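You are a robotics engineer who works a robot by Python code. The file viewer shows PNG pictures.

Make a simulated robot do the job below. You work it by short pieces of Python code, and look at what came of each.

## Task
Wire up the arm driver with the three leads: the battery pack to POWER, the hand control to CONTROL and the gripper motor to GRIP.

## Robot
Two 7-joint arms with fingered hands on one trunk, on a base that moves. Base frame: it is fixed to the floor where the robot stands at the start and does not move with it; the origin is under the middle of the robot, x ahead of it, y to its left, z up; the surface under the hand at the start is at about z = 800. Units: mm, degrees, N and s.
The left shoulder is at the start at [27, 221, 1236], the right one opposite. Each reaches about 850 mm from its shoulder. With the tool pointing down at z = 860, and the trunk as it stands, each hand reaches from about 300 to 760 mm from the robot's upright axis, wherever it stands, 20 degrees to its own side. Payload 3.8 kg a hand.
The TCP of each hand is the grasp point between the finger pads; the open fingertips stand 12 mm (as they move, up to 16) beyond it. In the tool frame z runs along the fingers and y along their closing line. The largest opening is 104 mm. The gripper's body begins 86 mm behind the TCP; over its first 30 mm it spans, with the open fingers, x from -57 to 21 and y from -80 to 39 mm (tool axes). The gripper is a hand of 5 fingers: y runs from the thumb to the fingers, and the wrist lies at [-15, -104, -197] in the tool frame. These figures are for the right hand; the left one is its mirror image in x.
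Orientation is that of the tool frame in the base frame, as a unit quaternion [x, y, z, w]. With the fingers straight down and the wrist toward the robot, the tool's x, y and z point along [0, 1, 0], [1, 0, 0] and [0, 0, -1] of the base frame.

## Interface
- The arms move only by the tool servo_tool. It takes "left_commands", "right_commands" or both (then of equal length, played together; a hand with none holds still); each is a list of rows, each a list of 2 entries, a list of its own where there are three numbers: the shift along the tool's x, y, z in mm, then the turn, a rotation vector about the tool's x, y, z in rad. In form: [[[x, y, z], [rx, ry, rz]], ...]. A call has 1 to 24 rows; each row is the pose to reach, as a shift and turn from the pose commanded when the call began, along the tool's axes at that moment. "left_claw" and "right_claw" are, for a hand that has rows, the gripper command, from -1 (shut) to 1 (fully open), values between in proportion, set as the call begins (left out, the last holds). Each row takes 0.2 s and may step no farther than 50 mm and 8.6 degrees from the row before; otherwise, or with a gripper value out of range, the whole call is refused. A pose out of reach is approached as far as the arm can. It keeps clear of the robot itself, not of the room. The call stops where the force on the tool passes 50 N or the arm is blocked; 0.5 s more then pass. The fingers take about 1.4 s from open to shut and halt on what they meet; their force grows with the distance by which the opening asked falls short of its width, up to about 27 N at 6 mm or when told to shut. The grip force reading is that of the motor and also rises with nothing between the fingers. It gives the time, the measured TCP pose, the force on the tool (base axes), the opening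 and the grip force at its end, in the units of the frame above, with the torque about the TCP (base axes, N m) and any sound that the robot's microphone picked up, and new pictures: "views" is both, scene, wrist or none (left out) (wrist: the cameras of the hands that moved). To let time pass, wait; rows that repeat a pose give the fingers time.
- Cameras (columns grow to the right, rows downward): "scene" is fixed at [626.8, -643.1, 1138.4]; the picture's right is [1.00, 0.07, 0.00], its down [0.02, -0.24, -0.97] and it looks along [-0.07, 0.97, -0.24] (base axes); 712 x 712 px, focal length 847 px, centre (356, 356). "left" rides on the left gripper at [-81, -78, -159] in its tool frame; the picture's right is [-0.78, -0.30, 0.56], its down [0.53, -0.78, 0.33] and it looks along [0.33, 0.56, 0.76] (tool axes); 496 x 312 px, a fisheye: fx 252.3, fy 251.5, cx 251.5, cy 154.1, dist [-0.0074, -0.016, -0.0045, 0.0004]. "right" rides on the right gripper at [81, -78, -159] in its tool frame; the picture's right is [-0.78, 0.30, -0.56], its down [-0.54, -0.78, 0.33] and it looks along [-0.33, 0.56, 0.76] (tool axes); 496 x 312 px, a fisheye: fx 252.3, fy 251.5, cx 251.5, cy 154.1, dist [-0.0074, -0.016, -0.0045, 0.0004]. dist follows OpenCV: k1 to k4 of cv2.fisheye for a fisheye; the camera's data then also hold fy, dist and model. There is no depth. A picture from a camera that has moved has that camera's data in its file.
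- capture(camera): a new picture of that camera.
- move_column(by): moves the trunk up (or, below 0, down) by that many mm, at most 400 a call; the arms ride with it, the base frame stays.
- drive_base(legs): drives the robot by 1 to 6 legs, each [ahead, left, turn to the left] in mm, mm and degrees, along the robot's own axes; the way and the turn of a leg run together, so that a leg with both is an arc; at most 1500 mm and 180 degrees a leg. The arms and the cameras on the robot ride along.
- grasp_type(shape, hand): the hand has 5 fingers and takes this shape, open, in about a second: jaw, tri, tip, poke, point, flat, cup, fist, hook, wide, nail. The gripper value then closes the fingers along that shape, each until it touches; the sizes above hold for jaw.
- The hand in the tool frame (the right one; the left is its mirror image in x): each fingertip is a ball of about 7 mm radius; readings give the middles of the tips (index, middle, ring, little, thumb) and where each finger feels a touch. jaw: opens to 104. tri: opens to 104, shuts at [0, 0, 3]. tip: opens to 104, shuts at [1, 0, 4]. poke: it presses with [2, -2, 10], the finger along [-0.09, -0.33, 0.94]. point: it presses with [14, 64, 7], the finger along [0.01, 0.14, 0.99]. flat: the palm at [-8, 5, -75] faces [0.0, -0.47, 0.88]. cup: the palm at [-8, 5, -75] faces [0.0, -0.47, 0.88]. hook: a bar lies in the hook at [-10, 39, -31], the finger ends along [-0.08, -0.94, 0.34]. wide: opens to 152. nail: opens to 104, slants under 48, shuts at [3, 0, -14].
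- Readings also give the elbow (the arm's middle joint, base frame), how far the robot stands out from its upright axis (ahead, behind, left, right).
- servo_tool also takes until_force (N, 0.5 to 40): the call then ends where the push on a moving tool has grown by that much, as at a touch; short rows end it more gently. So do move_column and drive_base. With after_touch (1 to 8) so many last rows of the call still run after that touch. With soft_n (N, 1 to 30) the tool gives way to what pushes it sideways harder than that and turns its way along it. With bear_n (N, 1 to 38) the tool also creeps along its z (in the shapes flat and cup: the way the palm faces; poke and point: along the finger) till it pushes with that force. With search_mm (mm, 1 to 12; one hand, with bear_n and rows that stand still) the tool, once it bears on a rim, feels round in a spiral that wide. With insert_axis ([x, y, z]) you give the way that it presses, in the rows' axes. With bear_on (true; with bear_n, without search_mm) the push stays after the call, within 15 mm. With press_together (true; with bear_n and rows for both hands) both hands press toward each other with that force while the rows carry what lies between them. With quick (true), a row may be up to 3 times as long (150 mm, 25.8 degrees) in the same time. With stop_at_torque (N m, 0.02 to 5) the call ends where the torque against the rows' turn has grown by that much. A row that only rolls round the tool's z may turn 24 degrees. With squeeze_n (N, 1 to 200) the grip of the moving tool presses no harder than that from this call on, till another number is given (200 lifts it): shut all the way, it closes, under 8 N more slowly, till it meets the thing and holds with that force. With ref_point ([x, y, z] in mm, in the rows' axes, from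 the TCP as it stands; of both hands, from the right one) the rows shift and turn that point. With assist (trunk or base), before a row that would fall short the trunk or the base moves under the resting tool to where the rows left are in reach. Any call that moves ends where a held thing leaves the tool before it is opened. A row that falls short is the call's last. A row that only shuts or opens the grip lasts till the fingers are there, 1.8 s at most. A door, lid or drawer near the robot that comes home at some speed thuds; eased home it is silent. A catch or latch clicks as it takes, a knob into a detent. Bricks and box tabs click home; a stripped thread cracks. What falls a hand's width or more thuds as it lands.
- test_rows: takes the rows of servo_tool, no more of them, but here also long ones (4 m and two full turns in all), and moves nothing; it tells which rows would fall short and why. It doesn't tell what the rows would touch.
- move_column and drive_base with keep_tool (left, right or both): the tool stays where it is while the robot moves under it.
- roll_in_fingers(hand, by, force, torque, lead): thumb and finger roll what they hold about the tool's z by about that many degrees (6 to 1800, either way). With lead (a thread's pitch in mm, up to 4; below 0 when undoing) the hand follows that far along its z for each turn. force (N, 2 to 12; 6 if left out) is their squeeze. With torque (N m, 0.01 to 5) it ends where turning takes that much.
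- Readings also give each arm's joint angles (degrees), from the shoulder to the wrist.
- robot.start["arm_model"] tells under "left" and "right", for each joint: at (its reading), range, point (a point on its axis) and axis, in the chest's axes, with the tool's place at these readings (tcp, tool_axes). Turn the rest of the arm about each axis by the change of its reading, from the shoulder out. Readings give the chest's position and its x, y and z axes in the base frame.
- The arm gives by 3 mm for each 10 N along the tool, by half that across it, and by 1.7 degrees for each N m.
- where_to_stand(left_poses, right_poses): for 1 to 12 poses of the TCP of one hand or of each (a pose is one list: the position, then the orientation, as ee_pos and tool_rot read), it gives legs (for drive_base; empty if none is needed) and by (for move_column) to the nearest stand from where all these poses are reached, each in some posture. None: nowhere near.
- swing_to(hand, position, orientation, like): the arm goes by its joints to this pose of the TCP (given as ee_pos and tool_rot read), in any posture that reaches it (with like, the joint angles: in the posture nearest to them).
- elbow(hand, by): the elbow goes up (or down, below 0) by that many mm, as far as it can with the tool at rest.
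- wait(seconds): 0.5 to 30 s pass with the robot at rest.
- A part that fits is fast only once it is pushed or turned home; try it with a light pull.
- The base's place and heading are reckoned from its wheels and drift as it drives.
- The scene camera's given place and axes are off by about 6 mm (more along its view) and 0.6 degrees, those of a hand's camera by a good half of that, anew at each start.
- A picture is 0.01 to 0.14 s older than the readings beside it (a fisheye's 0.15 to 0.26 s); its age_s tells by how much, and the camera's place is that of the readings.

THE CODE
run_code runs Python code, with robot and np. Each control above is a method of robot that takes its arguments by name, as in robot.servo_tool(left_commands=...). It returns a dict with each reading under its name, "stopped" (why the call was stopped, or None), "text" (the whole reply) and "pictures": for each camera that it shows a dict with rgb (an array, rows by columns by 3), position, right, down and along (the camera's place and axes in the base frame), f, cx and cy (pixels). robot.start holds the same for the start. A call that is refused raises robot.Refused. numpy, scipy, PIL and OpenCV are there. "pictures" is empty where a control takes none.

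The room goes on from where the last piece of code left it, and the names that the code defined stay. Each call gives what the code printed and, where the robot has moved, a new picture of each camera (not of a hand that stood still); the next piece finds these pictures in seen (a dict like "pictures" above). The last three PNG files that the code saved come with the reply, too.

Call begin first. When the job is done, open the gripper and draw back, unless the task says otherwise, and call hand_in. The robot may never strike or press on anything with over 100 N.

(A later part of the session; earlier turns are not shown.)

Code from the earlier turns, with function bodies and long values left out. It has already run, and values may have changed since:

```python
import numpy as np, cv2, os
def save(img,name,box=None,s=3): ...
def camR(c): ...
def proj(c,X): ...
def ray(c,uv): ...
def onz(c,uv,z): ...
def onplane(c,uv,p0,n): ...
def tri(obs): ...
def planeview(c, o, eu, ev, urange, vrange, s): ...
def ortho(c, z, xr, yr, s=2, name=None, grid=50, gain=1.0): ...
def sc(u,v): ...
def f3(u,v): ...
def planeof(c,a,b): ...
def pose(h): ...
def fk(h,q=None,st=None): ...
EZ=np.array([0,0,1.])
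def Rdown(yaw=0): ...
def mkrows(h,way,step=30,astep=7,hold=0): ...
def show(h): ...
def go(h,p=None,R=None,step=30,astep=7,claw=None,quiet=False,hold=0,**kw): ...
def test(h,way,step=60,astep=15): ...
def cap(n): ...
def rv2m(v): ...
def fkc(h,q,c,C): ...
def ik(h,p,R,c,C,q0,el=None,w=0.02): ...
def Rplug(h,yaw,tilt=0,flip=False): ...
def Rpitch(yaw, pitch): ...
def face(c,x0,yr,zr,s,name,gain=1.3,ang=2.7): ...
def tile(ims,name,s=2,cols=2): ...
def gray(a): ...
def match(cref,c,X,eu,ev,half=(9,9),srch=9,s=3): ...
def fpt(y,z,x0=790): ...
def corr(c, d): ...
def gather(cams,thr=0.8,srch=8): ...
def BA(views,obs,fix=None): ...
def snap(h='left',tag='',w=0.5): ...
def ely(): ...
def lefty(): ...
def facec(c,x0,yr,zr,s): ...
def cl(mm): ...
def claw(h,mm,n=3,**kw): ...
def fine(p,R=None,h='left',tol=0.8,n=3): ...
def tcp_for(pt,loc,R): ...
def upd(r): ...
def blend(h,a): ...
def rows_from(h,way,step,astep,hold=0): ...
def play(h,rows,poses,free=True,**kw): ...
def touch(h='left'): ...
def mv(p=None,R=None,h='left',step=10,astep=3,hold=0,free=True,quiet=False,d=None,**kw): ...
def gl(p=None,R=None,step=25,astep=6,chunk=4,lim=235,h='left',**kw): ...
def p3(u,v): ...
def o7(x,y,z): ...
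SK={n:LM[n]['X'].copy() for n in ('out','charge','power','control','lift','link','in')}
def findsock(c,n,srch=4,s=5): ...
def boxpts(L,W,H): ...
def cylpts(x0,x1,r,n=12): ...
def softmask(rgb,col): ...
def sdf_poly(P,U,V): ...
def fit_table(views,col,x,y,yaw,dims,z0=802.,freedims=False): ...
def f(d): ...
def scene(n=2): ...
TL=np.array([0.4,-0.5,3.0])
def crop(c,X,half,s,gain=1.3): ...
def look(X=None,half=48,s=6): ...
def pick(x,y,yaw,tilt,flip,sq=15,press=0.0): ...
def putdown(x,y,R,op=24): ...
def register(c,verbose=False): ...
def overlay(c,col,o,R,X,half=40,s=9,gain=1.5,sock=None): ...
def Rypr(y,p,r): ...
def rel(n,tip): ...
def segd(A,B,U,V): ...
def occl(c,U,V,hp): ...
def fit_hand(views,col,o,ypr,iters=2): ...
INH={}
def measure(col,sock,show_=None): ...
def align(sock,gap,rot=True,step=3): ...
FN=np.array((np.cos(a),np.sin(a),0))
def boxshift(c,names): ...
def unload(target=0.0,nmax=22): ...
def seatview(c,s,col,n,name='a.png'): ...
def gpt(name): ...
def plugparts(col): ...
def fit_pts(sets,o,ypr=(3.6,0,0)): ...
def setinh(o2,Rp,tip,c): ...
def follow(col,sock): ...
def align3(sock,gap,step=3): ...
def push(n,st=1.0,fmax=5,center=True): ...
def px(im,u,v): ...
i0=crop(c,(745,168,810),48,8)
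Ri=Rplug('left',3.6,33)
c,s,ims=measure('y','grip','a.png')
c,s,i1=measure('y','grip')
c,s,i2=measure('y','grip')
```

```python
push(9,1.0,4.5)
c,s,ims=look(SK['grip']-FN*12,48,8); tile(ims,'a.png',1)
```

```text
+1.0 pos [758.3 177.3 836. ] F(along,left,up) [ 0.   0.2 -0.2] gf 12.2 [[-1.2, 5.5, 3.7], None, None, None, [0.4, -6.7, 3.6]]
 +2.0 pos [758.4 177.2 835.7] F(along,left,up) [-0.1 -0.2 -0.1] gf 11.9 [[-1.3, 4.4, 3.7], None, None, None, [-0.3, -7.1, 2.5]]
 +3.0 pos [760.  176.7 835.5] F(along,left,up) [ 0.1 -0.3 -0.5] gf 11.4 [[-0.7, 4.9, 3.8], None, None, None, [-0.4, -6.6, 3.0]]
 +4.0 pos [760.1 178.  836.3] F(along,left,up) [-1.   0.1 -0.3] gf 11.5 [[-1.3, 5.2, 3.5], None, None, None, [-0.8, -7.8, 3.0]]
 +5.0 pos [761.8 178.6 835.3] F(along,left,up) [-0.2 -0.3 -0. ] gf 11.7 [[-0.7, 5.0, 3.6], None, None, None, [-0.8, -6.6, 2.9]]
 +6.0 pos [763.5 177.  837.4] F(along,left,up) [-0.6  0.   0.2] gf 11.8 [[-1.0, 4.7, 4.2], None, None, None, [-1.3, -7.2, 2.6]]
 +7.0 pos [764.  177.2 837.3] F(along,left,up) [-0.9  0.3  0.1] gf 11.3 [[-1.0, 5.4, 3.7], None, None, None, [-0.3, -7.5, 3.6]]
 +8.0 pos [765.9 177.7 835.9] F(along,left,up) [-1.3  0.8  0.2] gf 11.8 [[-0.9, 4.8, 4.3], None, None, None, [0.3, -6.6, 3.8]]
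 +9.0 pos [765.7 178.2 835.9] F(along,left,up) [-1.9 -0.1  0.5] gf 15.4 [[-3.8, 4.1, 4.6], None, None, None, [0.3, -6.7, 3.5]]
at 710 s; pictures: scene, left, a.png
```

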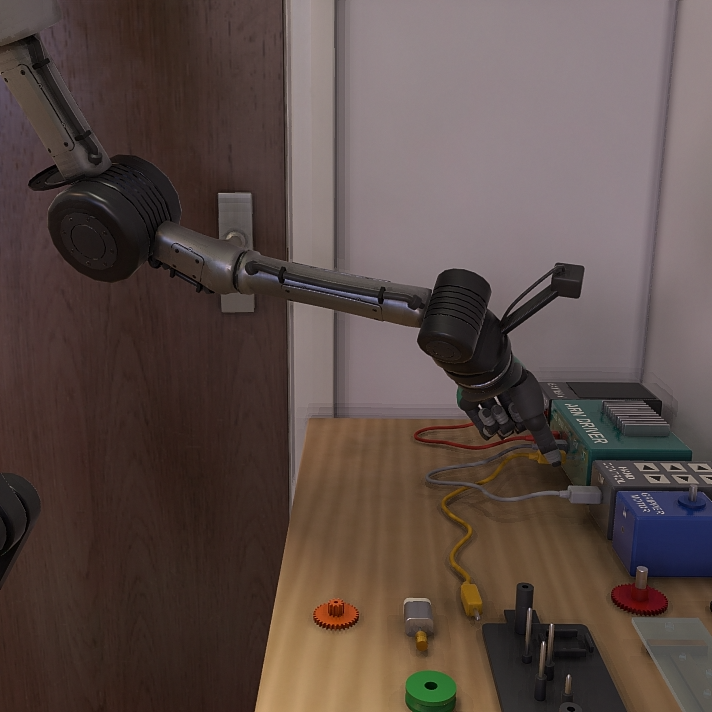

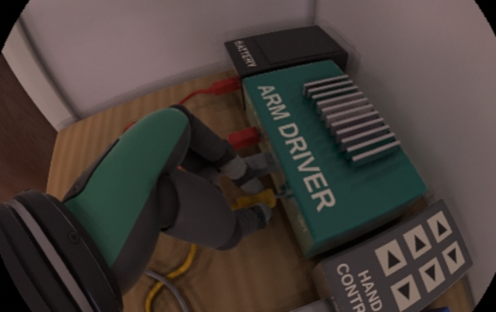

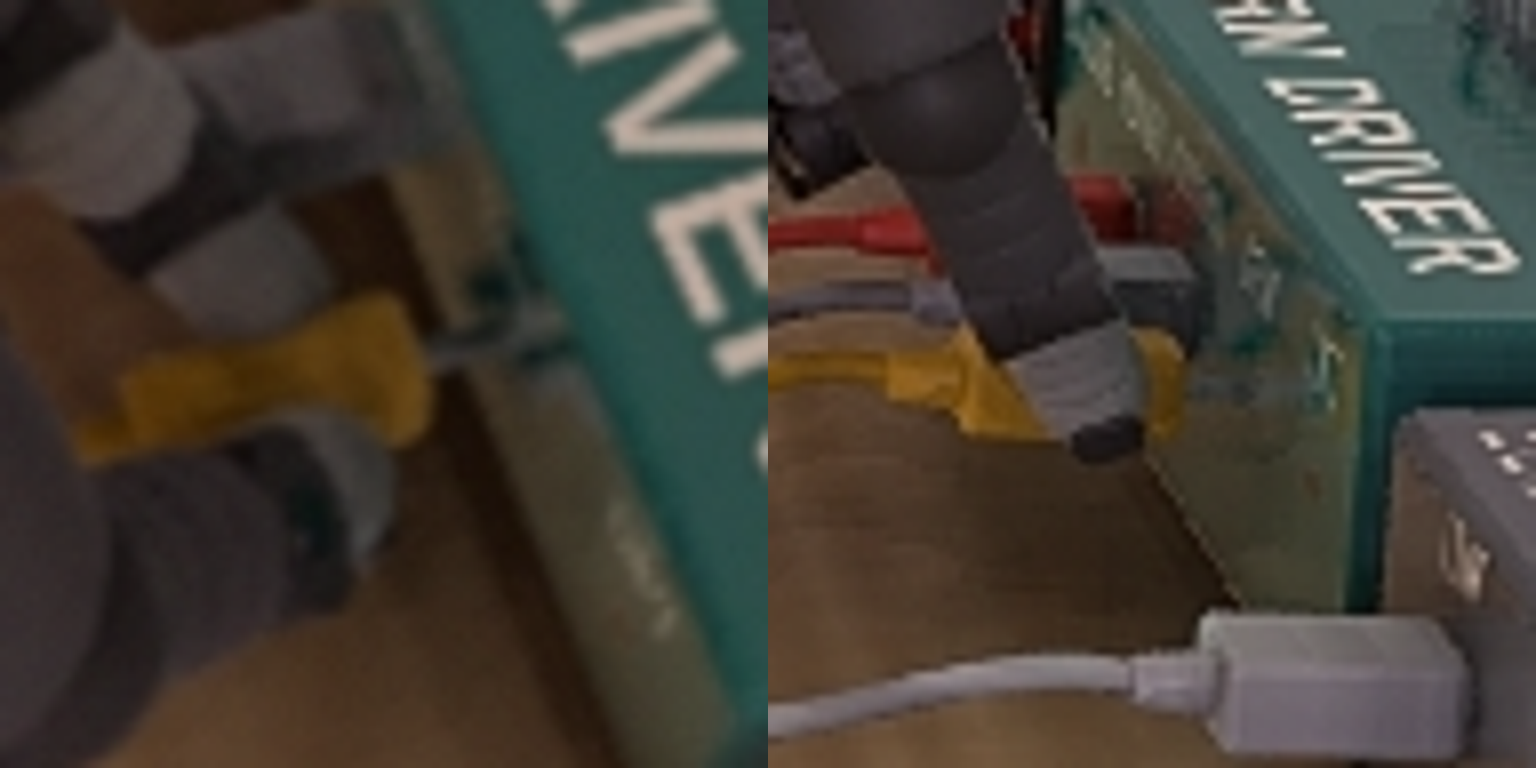

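```python
push(20,1.0,14)
c,s,ims=look(SK['grip']-FN*12,48,8); tile(ims,'a.png',1)
```

```text
+1.0 pos [767.  177.7 837.6] F(along,left,up) [-1.9 -1.3  0. ] gf 26.6 [[-1.6, 4.0, 3.8], None, None, None, [-0.7, -7.7, 2.4]]
 +2.0 pos [768.1 178.2 836.9] F(along,left,up) [-2.1 -0.9  0. ] gf 26.1 [[-1.3, 4.6, 4.0], None, None, None, [-1.0, -7.6, 3.6]]
 +3.0 pos [768.9 178.5 837.1] F(along,left,up) [-2.8 -1.1  0.2] gf 26.0 [[-0.9, 5.1, 4.1], None, None, None, [-1.3, -7.5, 3.3]]
 +4.0 pos [769.2 178.7 836.6] F(along,left,up) [-2.6 -0.7  0. ] gf 26.4 [[-1.4, 5.3, 3.4], None, None, None, [-1.6, -7.3, 2.3]]
 +5.0 pos [769.  178.3 836.8] F(along,left,up) [-4.6 -0.2  0.6] gf 25.6 [[-0.2, 5.4, 3.4], None, None, None, [-1.5, -7.2, 3.1]]
 +6.0 pos [769.5 178.7 837. ] F(along,left,up) [-4.9 -0.5  0.1] gf 25.8 [[-1.1, 4.1, 3.9], None, None, None, [-0.6, -7.6, 3.8]]
 +7.0 pos [771.  179.4 837.8] F(along,left,up) [-6.7 -0.6  0.4] gf 25.5 [[-1.5, 5.0, 4.1], None, None, None, [-0.4, -7.3, 3.2]]
 +8.0 pos [771.8 177.9 836.9] F(along,left,up) [-8.2 -0.9  0.3] gf 25.8 [[-1.0, 4.7, 3.2], None, None, None, [0.4, -7.2, 2.8]]
 +9.0 pos [772.  177.9 836.8] F(along,left,up) [-9. -1.  1.] gf 25.5 [[-1.1, 4.9, 4.7], None, None, None, [-0.3, -6.4, 2.7]]
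 +10.0 pos [771.3 177.9 836.8] F(along,left,up) [-9.7 -1.2  1. ] gf 26.5 [[-1.4, 5.7, 3.6], None, None, None, [-0.6, -6.6, 3.0]]
 +11.0 pos [772.7 178.1 837.5] F(along,left,up) [-10.1  -0.    1. ] gf 26.5 [[-0.6, 5.1, 4.5], None, None, None, [0.0, -7.0, 2.8]]
 +12.0 pos [774.  179.  837.1] F(along,left,up) [-9.4 -1.3  0.2] gf 26.5 [[-1.3, 4.3, 3.8], None, None, None, [-1.2, -6.1, 2.8]]
  >> heard: snap
 +13.0 pos [777.  179.2 837. ] F(along,left,up) [-9.2 -0.8  0.6] gf 25.8 [[-1.7, 5.2, 3.4], None, None, None, [-1.3, -6.9, 3.2]]
 +14.0 pos [777.  179.2 836.9] F(along,left,up) [-9.6 -0.8  0.3] gf 25.7 [[-1.1, 5.5, 3.8], None, None, None, [-1.3, -6.4, 2.6]]
 +15.0 pos [777.4 179.1 836.9] F(along,left,up) [-11.4  -0.9  -0.1] gf 25.6 [[-0.9, 4.9, 3.7], None, None, None, [-1.2, -6.7, 3.4]]
 +16.0 pos [777.7 178.9 835.3] F(along,left,up) [-12.9  -1.4   1. ] gf 25.8 [[-1.2, 5.2, 4.5], None, None, None, [0.5, -7.2, 2.4]]
 +17.0 pos [778.  179.  835.4] F(along,left,up) [-15.   -1.5   0.4] gf 25.9 [[-1.3, 4.9, 3.5], None, None, None, [0.0, -6.9, 3.3]]
at 730 s; pictures: scene, left, a.png
```

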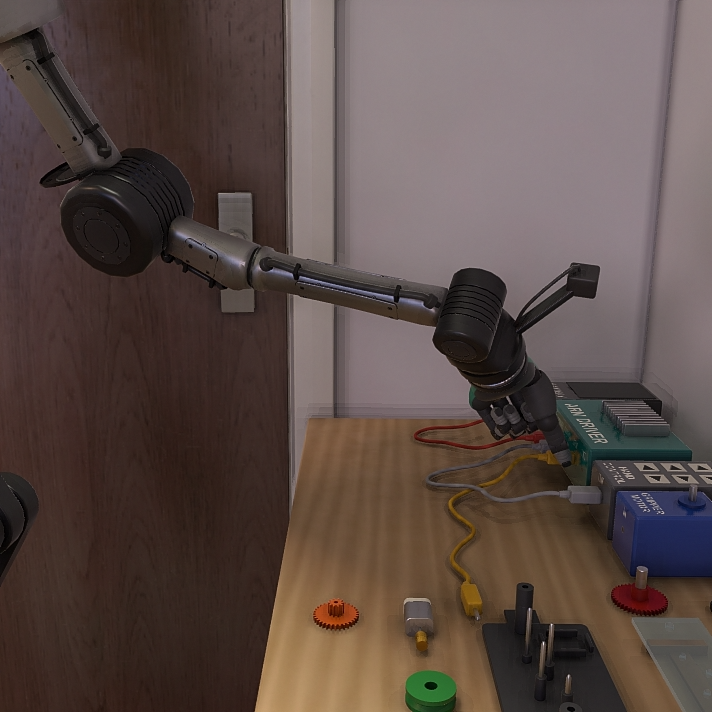

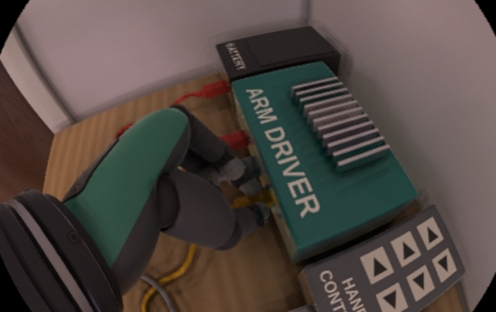

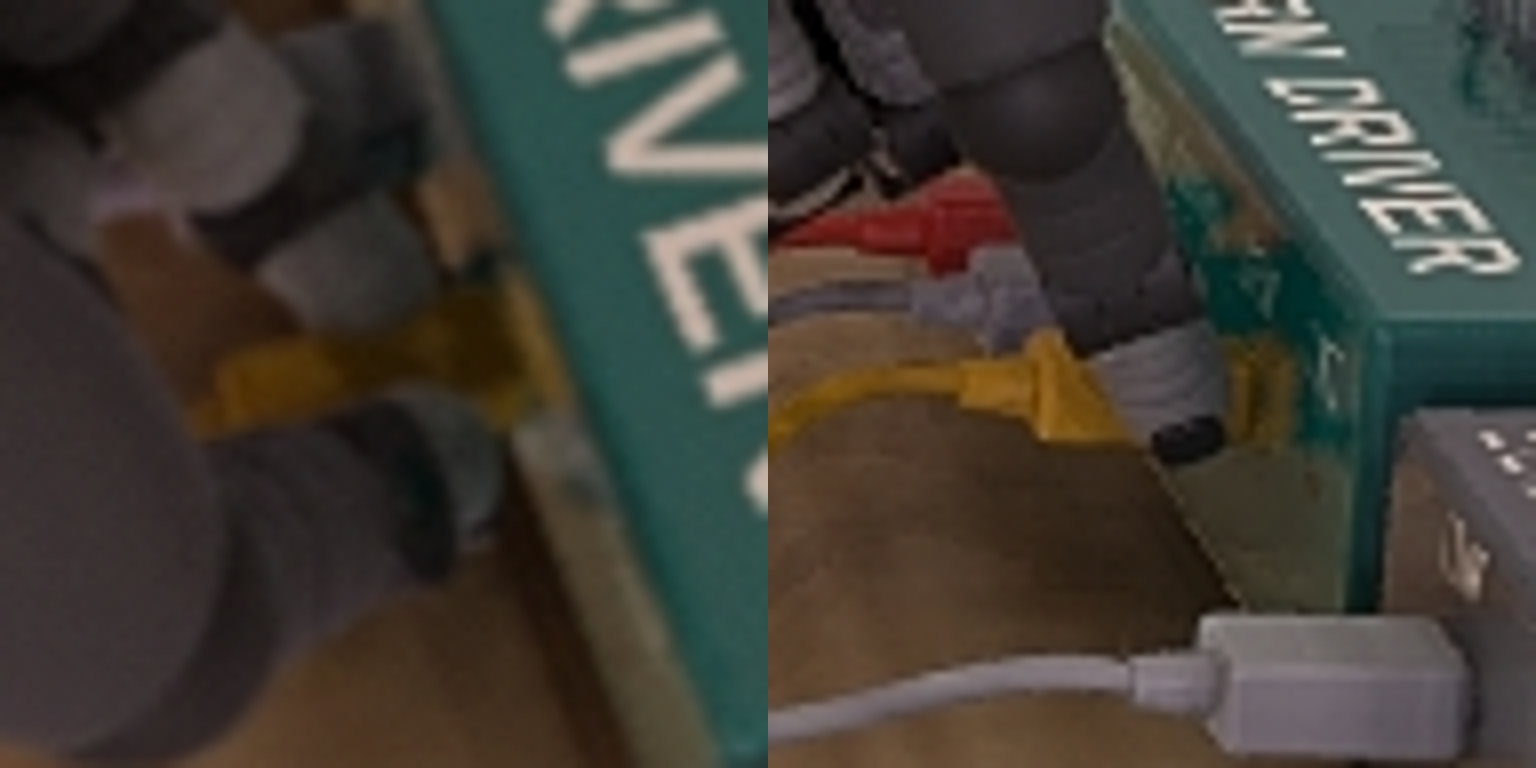

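```python
mv(d=-FN*5,step=1,hold=2,free=False); unload(1.5); mv(d=FN*1.2,hold=2,free=False); claw('left',11); claw('left',16); blend('left',0.5)
mv(d=-FN*6+EZ*30,step=3,until_force=4)
c,s,ims=look(SK['grip']-FN*10,48,8)
seatview(c,s,'y','grip')
```

```text
mv -> [776.7 177.4 836.6] err [-0.8 -0.4  0.8] 0.5 F [-6.   0.2 -2.1] el 131.4 op 4.4 touch [[-0.8, 5.2, 4.6], None, None, None, [-1.3, -6.4, 2.9]]
 -1 [776.6 177.4 836.6] [-5.2  0.5 -1.5]
 -2 [776.3 177.4 836.5] [-3.4 -0.  -1.7]
 -3 [774.6 178.8 837.1] [-1.6 -0.2 -2.2]
 -4 [773.7 177.4 836.4] [-0.   0.3 -1.5]
 -5 [773.9 177.  836.5] [ 1.6  0.8 -2.5]
mv -> [773.7 176.8 837.6] err [-0.  -0.8  1.8] 0.4 F [ 0.1  0.6 -1.9] el 128.2 op 4.8 touch [[-0.9, 4.7, 3.8], None, None, None, [-0.4, -7.6, 3.4]]
claw 11 open 10.9 gf 0.0 tips [[-0.4, 12.7, 4.0], [8.3, -1.7, -59.9], [25.1, -4.1, -66.3], [37.0, -5.1, -70.8], [-1.4, -14.3, 3.0]] []
claw 16 open 16.5 gf 0.1 tips [[-0.4, 15.9, 3.5], [8.1, -2.6, -52.1], [24.8, -5.9, -60.3], [36.9, -8.0, -66.5], [0.6, -16.1, 3.2]] [('left_touch', [[0.9, 24.1, 0.2], None, None, None, None])]
mv -> [769.4 177.  866.3] err [ 1.4 -0.  -0.2] 0.2 F [-0.1  0.1 -0.1] el 139.1 op 16.5 touch None
at 746 s; pictures: scene, left, a.png
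```

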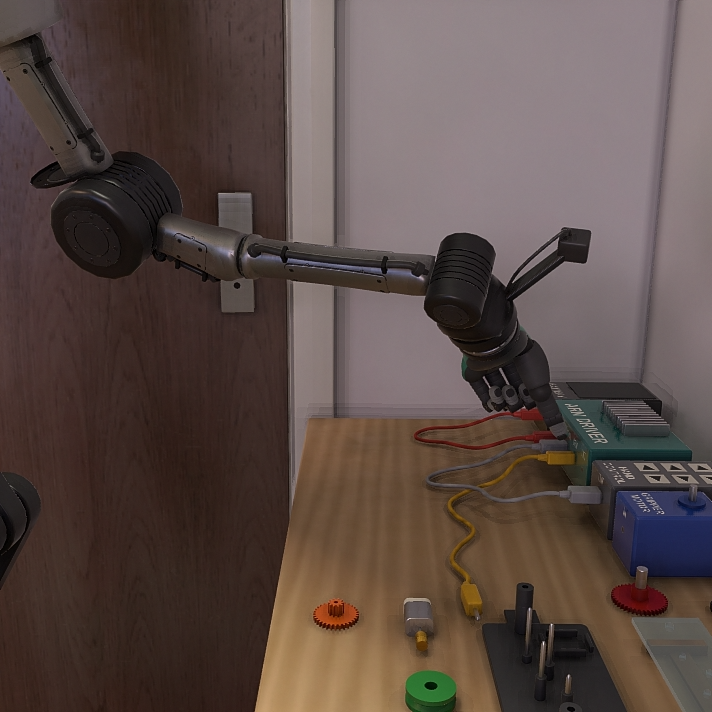

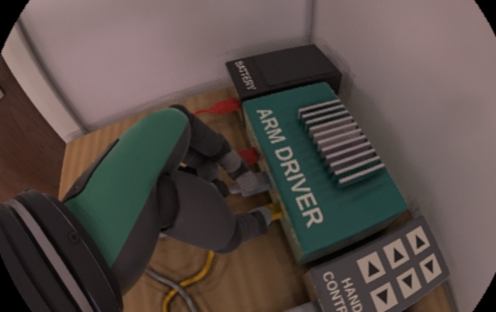

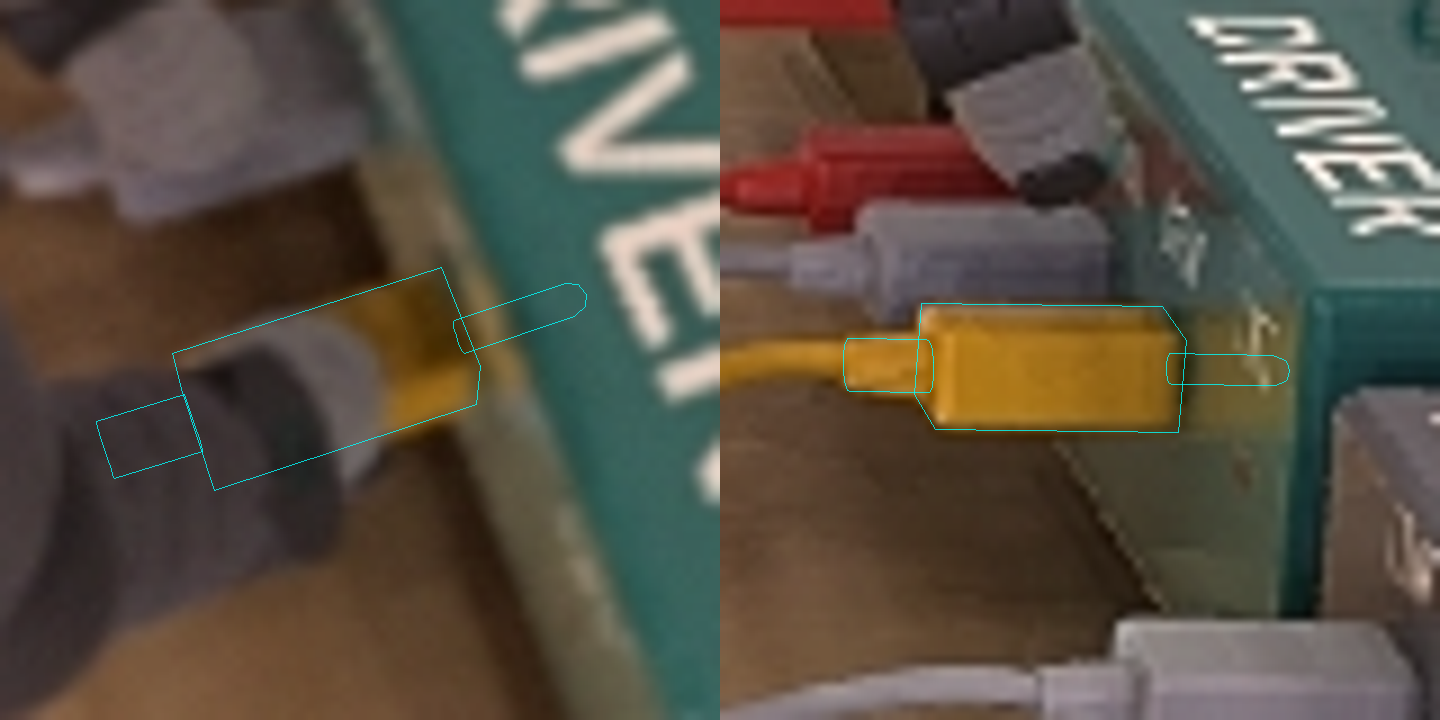

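```python
gl((735,150,900),Rplug('left',0,33),step=15,chunk=3,lim=215)
gl((690,-20,900),Rplug('left',-45,33),step=20,astep=6,chunk=3,lim=215)
claw('left',22)
gl((690,-40,880),Rplug('left',-80,33),step=20,astep=6,chunk=3,lim=215)
c=register(snap(),True); s=scene(3)
a=ortho(c,805,(600,800),(-160,60),3,grid=50,gain=1.4); b=ortho(s,805,(600,800),(-160,60),3,grid=50,gain=1.3)
tile([a,b],'a.png',1,2)
print(fit_table([c,s],'y',672,-65,-85,(27,11,10),z0=800.8))
```

```text
left p [735.1 150.1 900.5] elb [ 306.7  157.  1068.2] q [  7.7  23.7 -21.3  95.2 -21.8 -81.8 125.5] F [ 0.  -0.8 -0.2] open 16.5 gf 0.1
   err [0.1 0.1 0.5] 0.34 leftmost 228 touch None
left p [691.  -21.6 901. ] elb [ 273.   190.1 1077.2] q [  1.   32.6 -34.7 110.9 -13.  -61.6 106. ] F [ 0.1 -0.2  0.6] open 16.7 gf 0.1
   err [ 1.  -1.6  1. ] 0.24 leftmost 267 touch None
claw 22 open 21.2 gf 0.0 tips [[-0.4, 17.9, 3.7], [8.7, -4.2, -47.2], [25.3, -6.3, -55.1], [36.5, -8.3, -61.3], [0.8, -18.6, 2.8]] []
   elbow lowered 225.9 -> 173.3
   elbow lowered 221.7 -> 162.5
left p [691.1 -39.  878.8] elb [ 255.   162.5 1064. ] q [ -3.3  24.5 -16.5 101.6  29.5 -42.9  38. ] F [-0.2  0.1  0.3] open 21.2 gf 0.1
   err [ 1.1  1.  -1.2] 0.54 leftmost 232 touch None
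reg ['b1', 'b2', 'b3', 'b4', 'b5', 'b6', 'arm', 'dri', 'ver'] [-0.1 -0.6  0.3] res 0.15
(array([672. , -66.4, -83.9]), np.float64(0.23317939815280003))
at 756 s; pictures: scene, left, a.png
```

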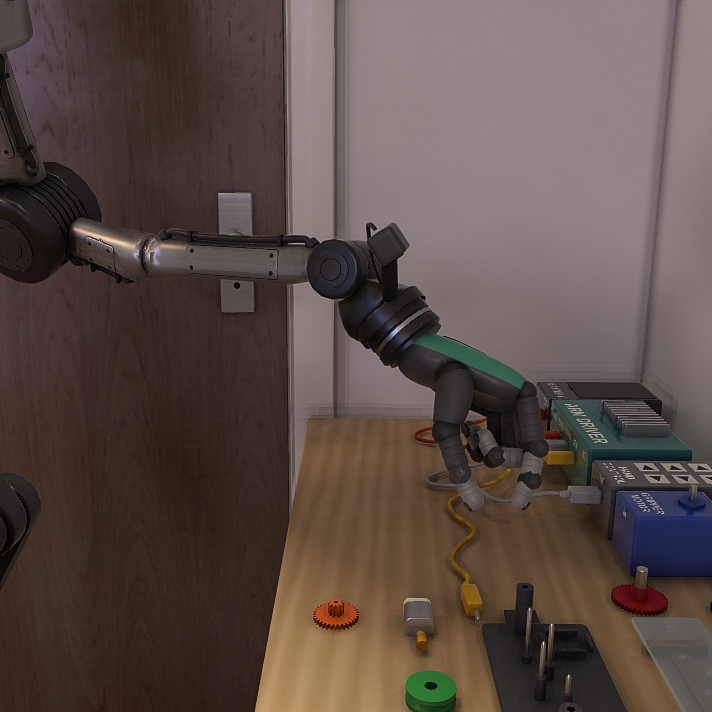

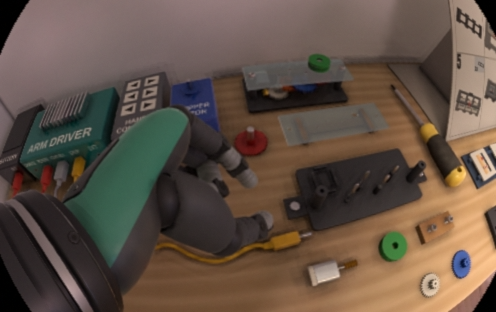

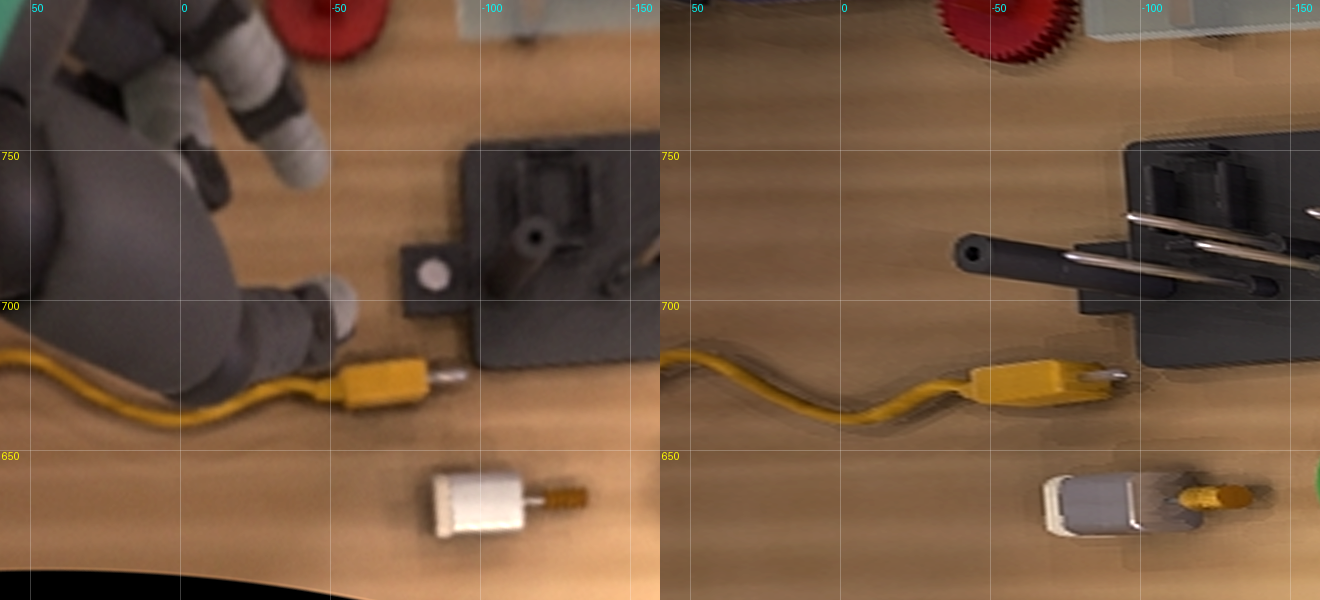

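```python
Rg=Rplug('left',-84,33)
mv(tcp_for((672,-65.3,840),TL,Rg),Rg,step=6,hold=1,until_force=3)
pick(672,-65.3,-84,33,False,sq=18)
c,s,i1=look(None,48,8)
mv(d=(0,4,25),step=4,hold=1)
c,s,i2=look(None,48,8); tile(i1+i2,'a.png',1,2)
```

```text
mv -> [672.5 -62.7 842.3] err [ 0.1  1.3 -0.4] 0.1 F [-0.2  0.1 -0.6] el 156.5 op 21.2 touch None
mv -> [672.3 -63.1 826.7] err [-0.1  0.9 -0. ] 0.1 F [ 0.7  0.6 -0.6] el 152.7 op 21.2 touch None
mv -> [672.3 -63.5 819. ] err [-0.1  0.5 -0.7] 0.2 F [-0.6 -0.2 -0.2] el 151.9 op 21.2 touch None
STOPPED: stopped in row 10 (left hand): the force on the tool changed by as much as was asked; the commanded pose now lies on the row's line, as far along as the tool got
mv -> [671.8 -63.1 811.8] err [-0.6  0.9  4.1] 0.1 F [ 0.3 -0.4  0.5] el 150.8 op 22.1 touch [None, None, None, None, [5.3, -19.9, 11.0]]
tips [[689.8, -63.5, 808.9], [653.4, -65.9, 809.0]]
claw None open 9.9 gf 8.2 tips [[-0.2, 10.3, 3.7], [8.5, -2.3, -57.8], [25.3, -5.6, -64.2], [36.5, -5.4, -69.2], [-0.5, -12.1, 3.2]] [('left_touch', [[-0.7, 6.4, 4.1], None, None, None, [-0.9, -6.0, 3.3]])]
mv -> [672.5 -60.7 837.8] err [ 0.7 -1.6  1. ] 0.1 F [ 0.5 -0.2 -0.1] el 155.9 op 9.9 touch [[-1.5, 6.4, 3.9], None, None, None, [-1.8, -5.5, 3.3]]
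at 768 s; pictures: scene, left, a.png
```

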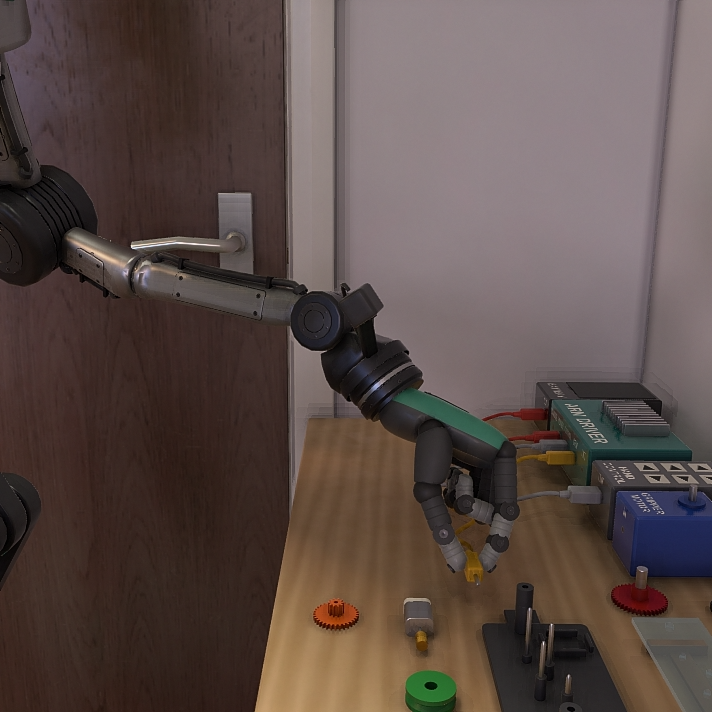

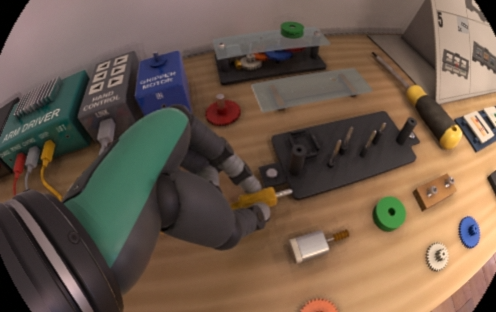

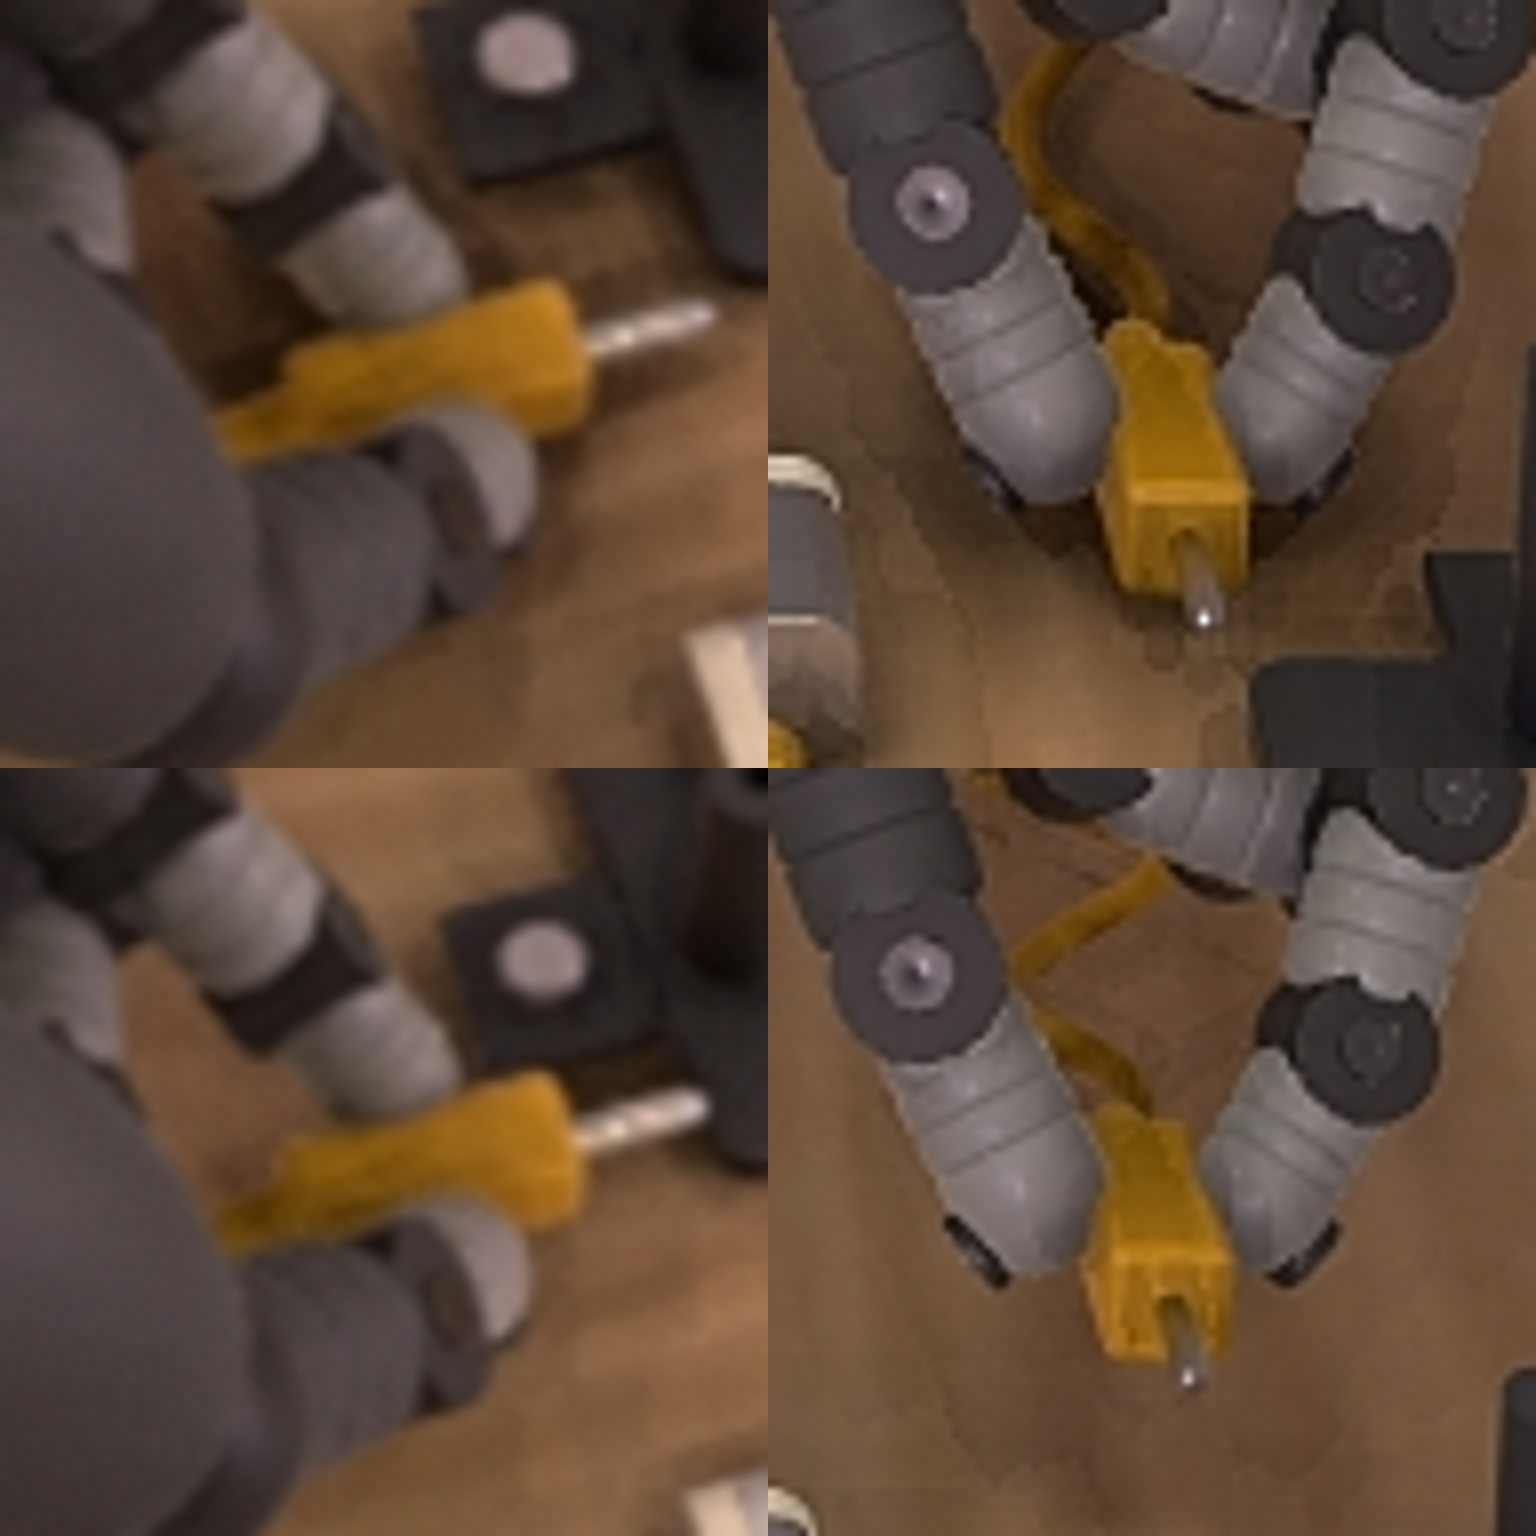

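```python
gl((700,-25,848),Rplug('left',-50,33),step=10,astep=5,chunk=3,lim=215)
gl((735,5,842),Rplug('left',-15,33),step=10,astep=5,chunk=3,lim=215)
gl(tcp_for(SK['in']-FN*44,[0,0,7.0],Ri),Ri,step=6,astep=4,chunk=3,lim=215)
claw('left',2,n=3,squeeze_n=26)
INH.update(o=np.array([0,0,7.0]),R=Ri.inv()*Rypr(3.6,0,0))
c,s,ims=measure('y','in','a.png')
```

```text
left p [700.4 -25.7 848.7] elb [ 226.6   81.3 1043.7] q [ -8.7   7.9 -14.   99.8 -15.  -44.6  75.1] F [0.2 0.4 0.6] open 8.6 gf 7.9
   err [ 0.4 -0.7  0.7] 0.05 leftmost 189 touch [[-0.7, 5.6, 3.9], None, None, None, [-1.7, -5.3, 3.3]]
left p [734.8   4.9 842.5] elb [ 298.6   74.3 1048. ] q [  5.8   7.9 -27.3  85.9 -36.8 -69.9 122.4] F [-0.4 -0.3 -0.1] open 9.3 gf 7.9
   err [-0.2 -0.1  0.5] 0.26 leftmost 189 touch [[-1.2, 5.8, 2.9], None, None, None, [-0.3, -6.7, 3.2]]
left p [754.1  10.2 834.9] elb [ 351.8   37.5 1058.7] q [ 16.4   0.8 -28.3  69.5 -40.1 -81.1 138.4] F [-0.1 -0.5  0.5] open 9.5 gf 8.3
   err [ 0.1  0.1 -0.5] 0.26 leftmost 189 touch [[-0.7, 5.6, 3.3], None, None, None, [-1.7, -6.0, 3.7]]
claw 2 open 9.6 gf 12.2 tips [[-1.9, 10.4, 3.5], [8.7, -1.8, -58.8], [24.5, -3.9, -65.4], [36.5, -5.4, -69.2], [-1.2, -11.5, 3.3]] [('left_touch', [[-1.1, 5.4, 3.7], None, None, None, [-1.3, -6.9, 2.7]])]
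centre [759.3  10.7 829.3] ypr [-1.6  3.3  1.3] tip [786.5   9.9 830.8] rms 0.181 [0, 1, 0, 1]
   tip rel socket (along,left,up) [-15.3  -2.2   1.3] in hand [-1.3  0.2  7.5] gf 12.0 F [-0.11, -0.2, -0.09]
at 778 s; pictures: scene, left, a.png
```

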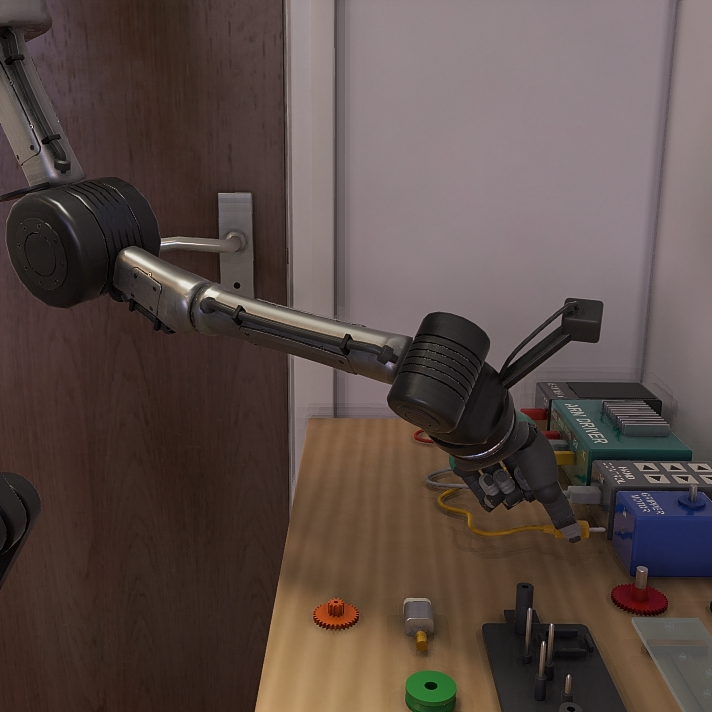

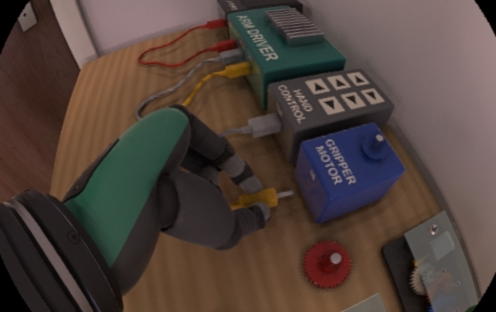

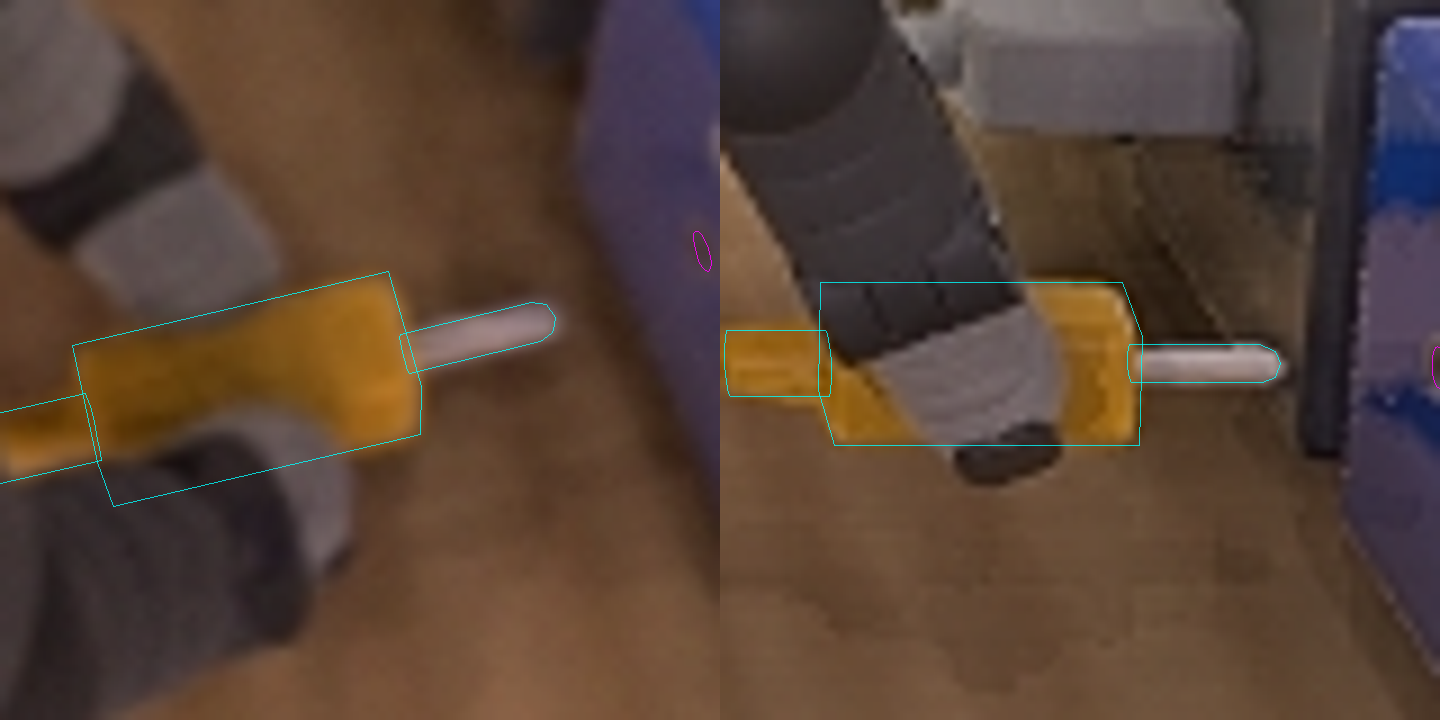

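```python
align('in',7); c,s,i1=measure('y','in')
align('in',3,rot=False); c,s,i2=measure('y','in')
tile(i1+i2,'a.png',1,2)
```

```text
mv -> [762.5  10.2 836.1] err [-0.1  0.2  0.2] 0.1 F [ 0.2  0.4 -0.1] el 28.4 op 9.6 touch [[-1.6, 5.5, 3.9], None, None, None, [-1.6, -6.3, 3.2]]
centre [767.1  10.6 829.2] ypr [ 4.6 -0.3  5. ] tip [794.3  12.7 829.1] rms 0.174 [0, 1, 0]
   tip rel socket (along,left,up) [-7.4  0.1 -0.4] in hand [-0.6 -0.4  8.4] gf 11.6 F [0.15, -0.1, -0.11]
mv -> [767.3  10.8 834.7] err [ 0.3  0.6 -1.6] 0.1 F [ 0.5  0.2 -0. ] el 25.4 op 9.6 touch [[-2.1, 5.0, 4.3], None, None, None, [-2.5, -7.3, 2.9]]
centre [771.5  10.4 828.5] ypr [ 3.6 -0.3  4.6] tip [798.7  12.1 828.3] rms 0.172 [0, 0]
   tip rel socket (along,left,up) [-3.  -0.8 -1.2] in hand [-0.6 -1.2  7.4] gf 11.9 F [0.05, -0.02, 0.05]
at 781 s; pictures: scene, left, a.png
```

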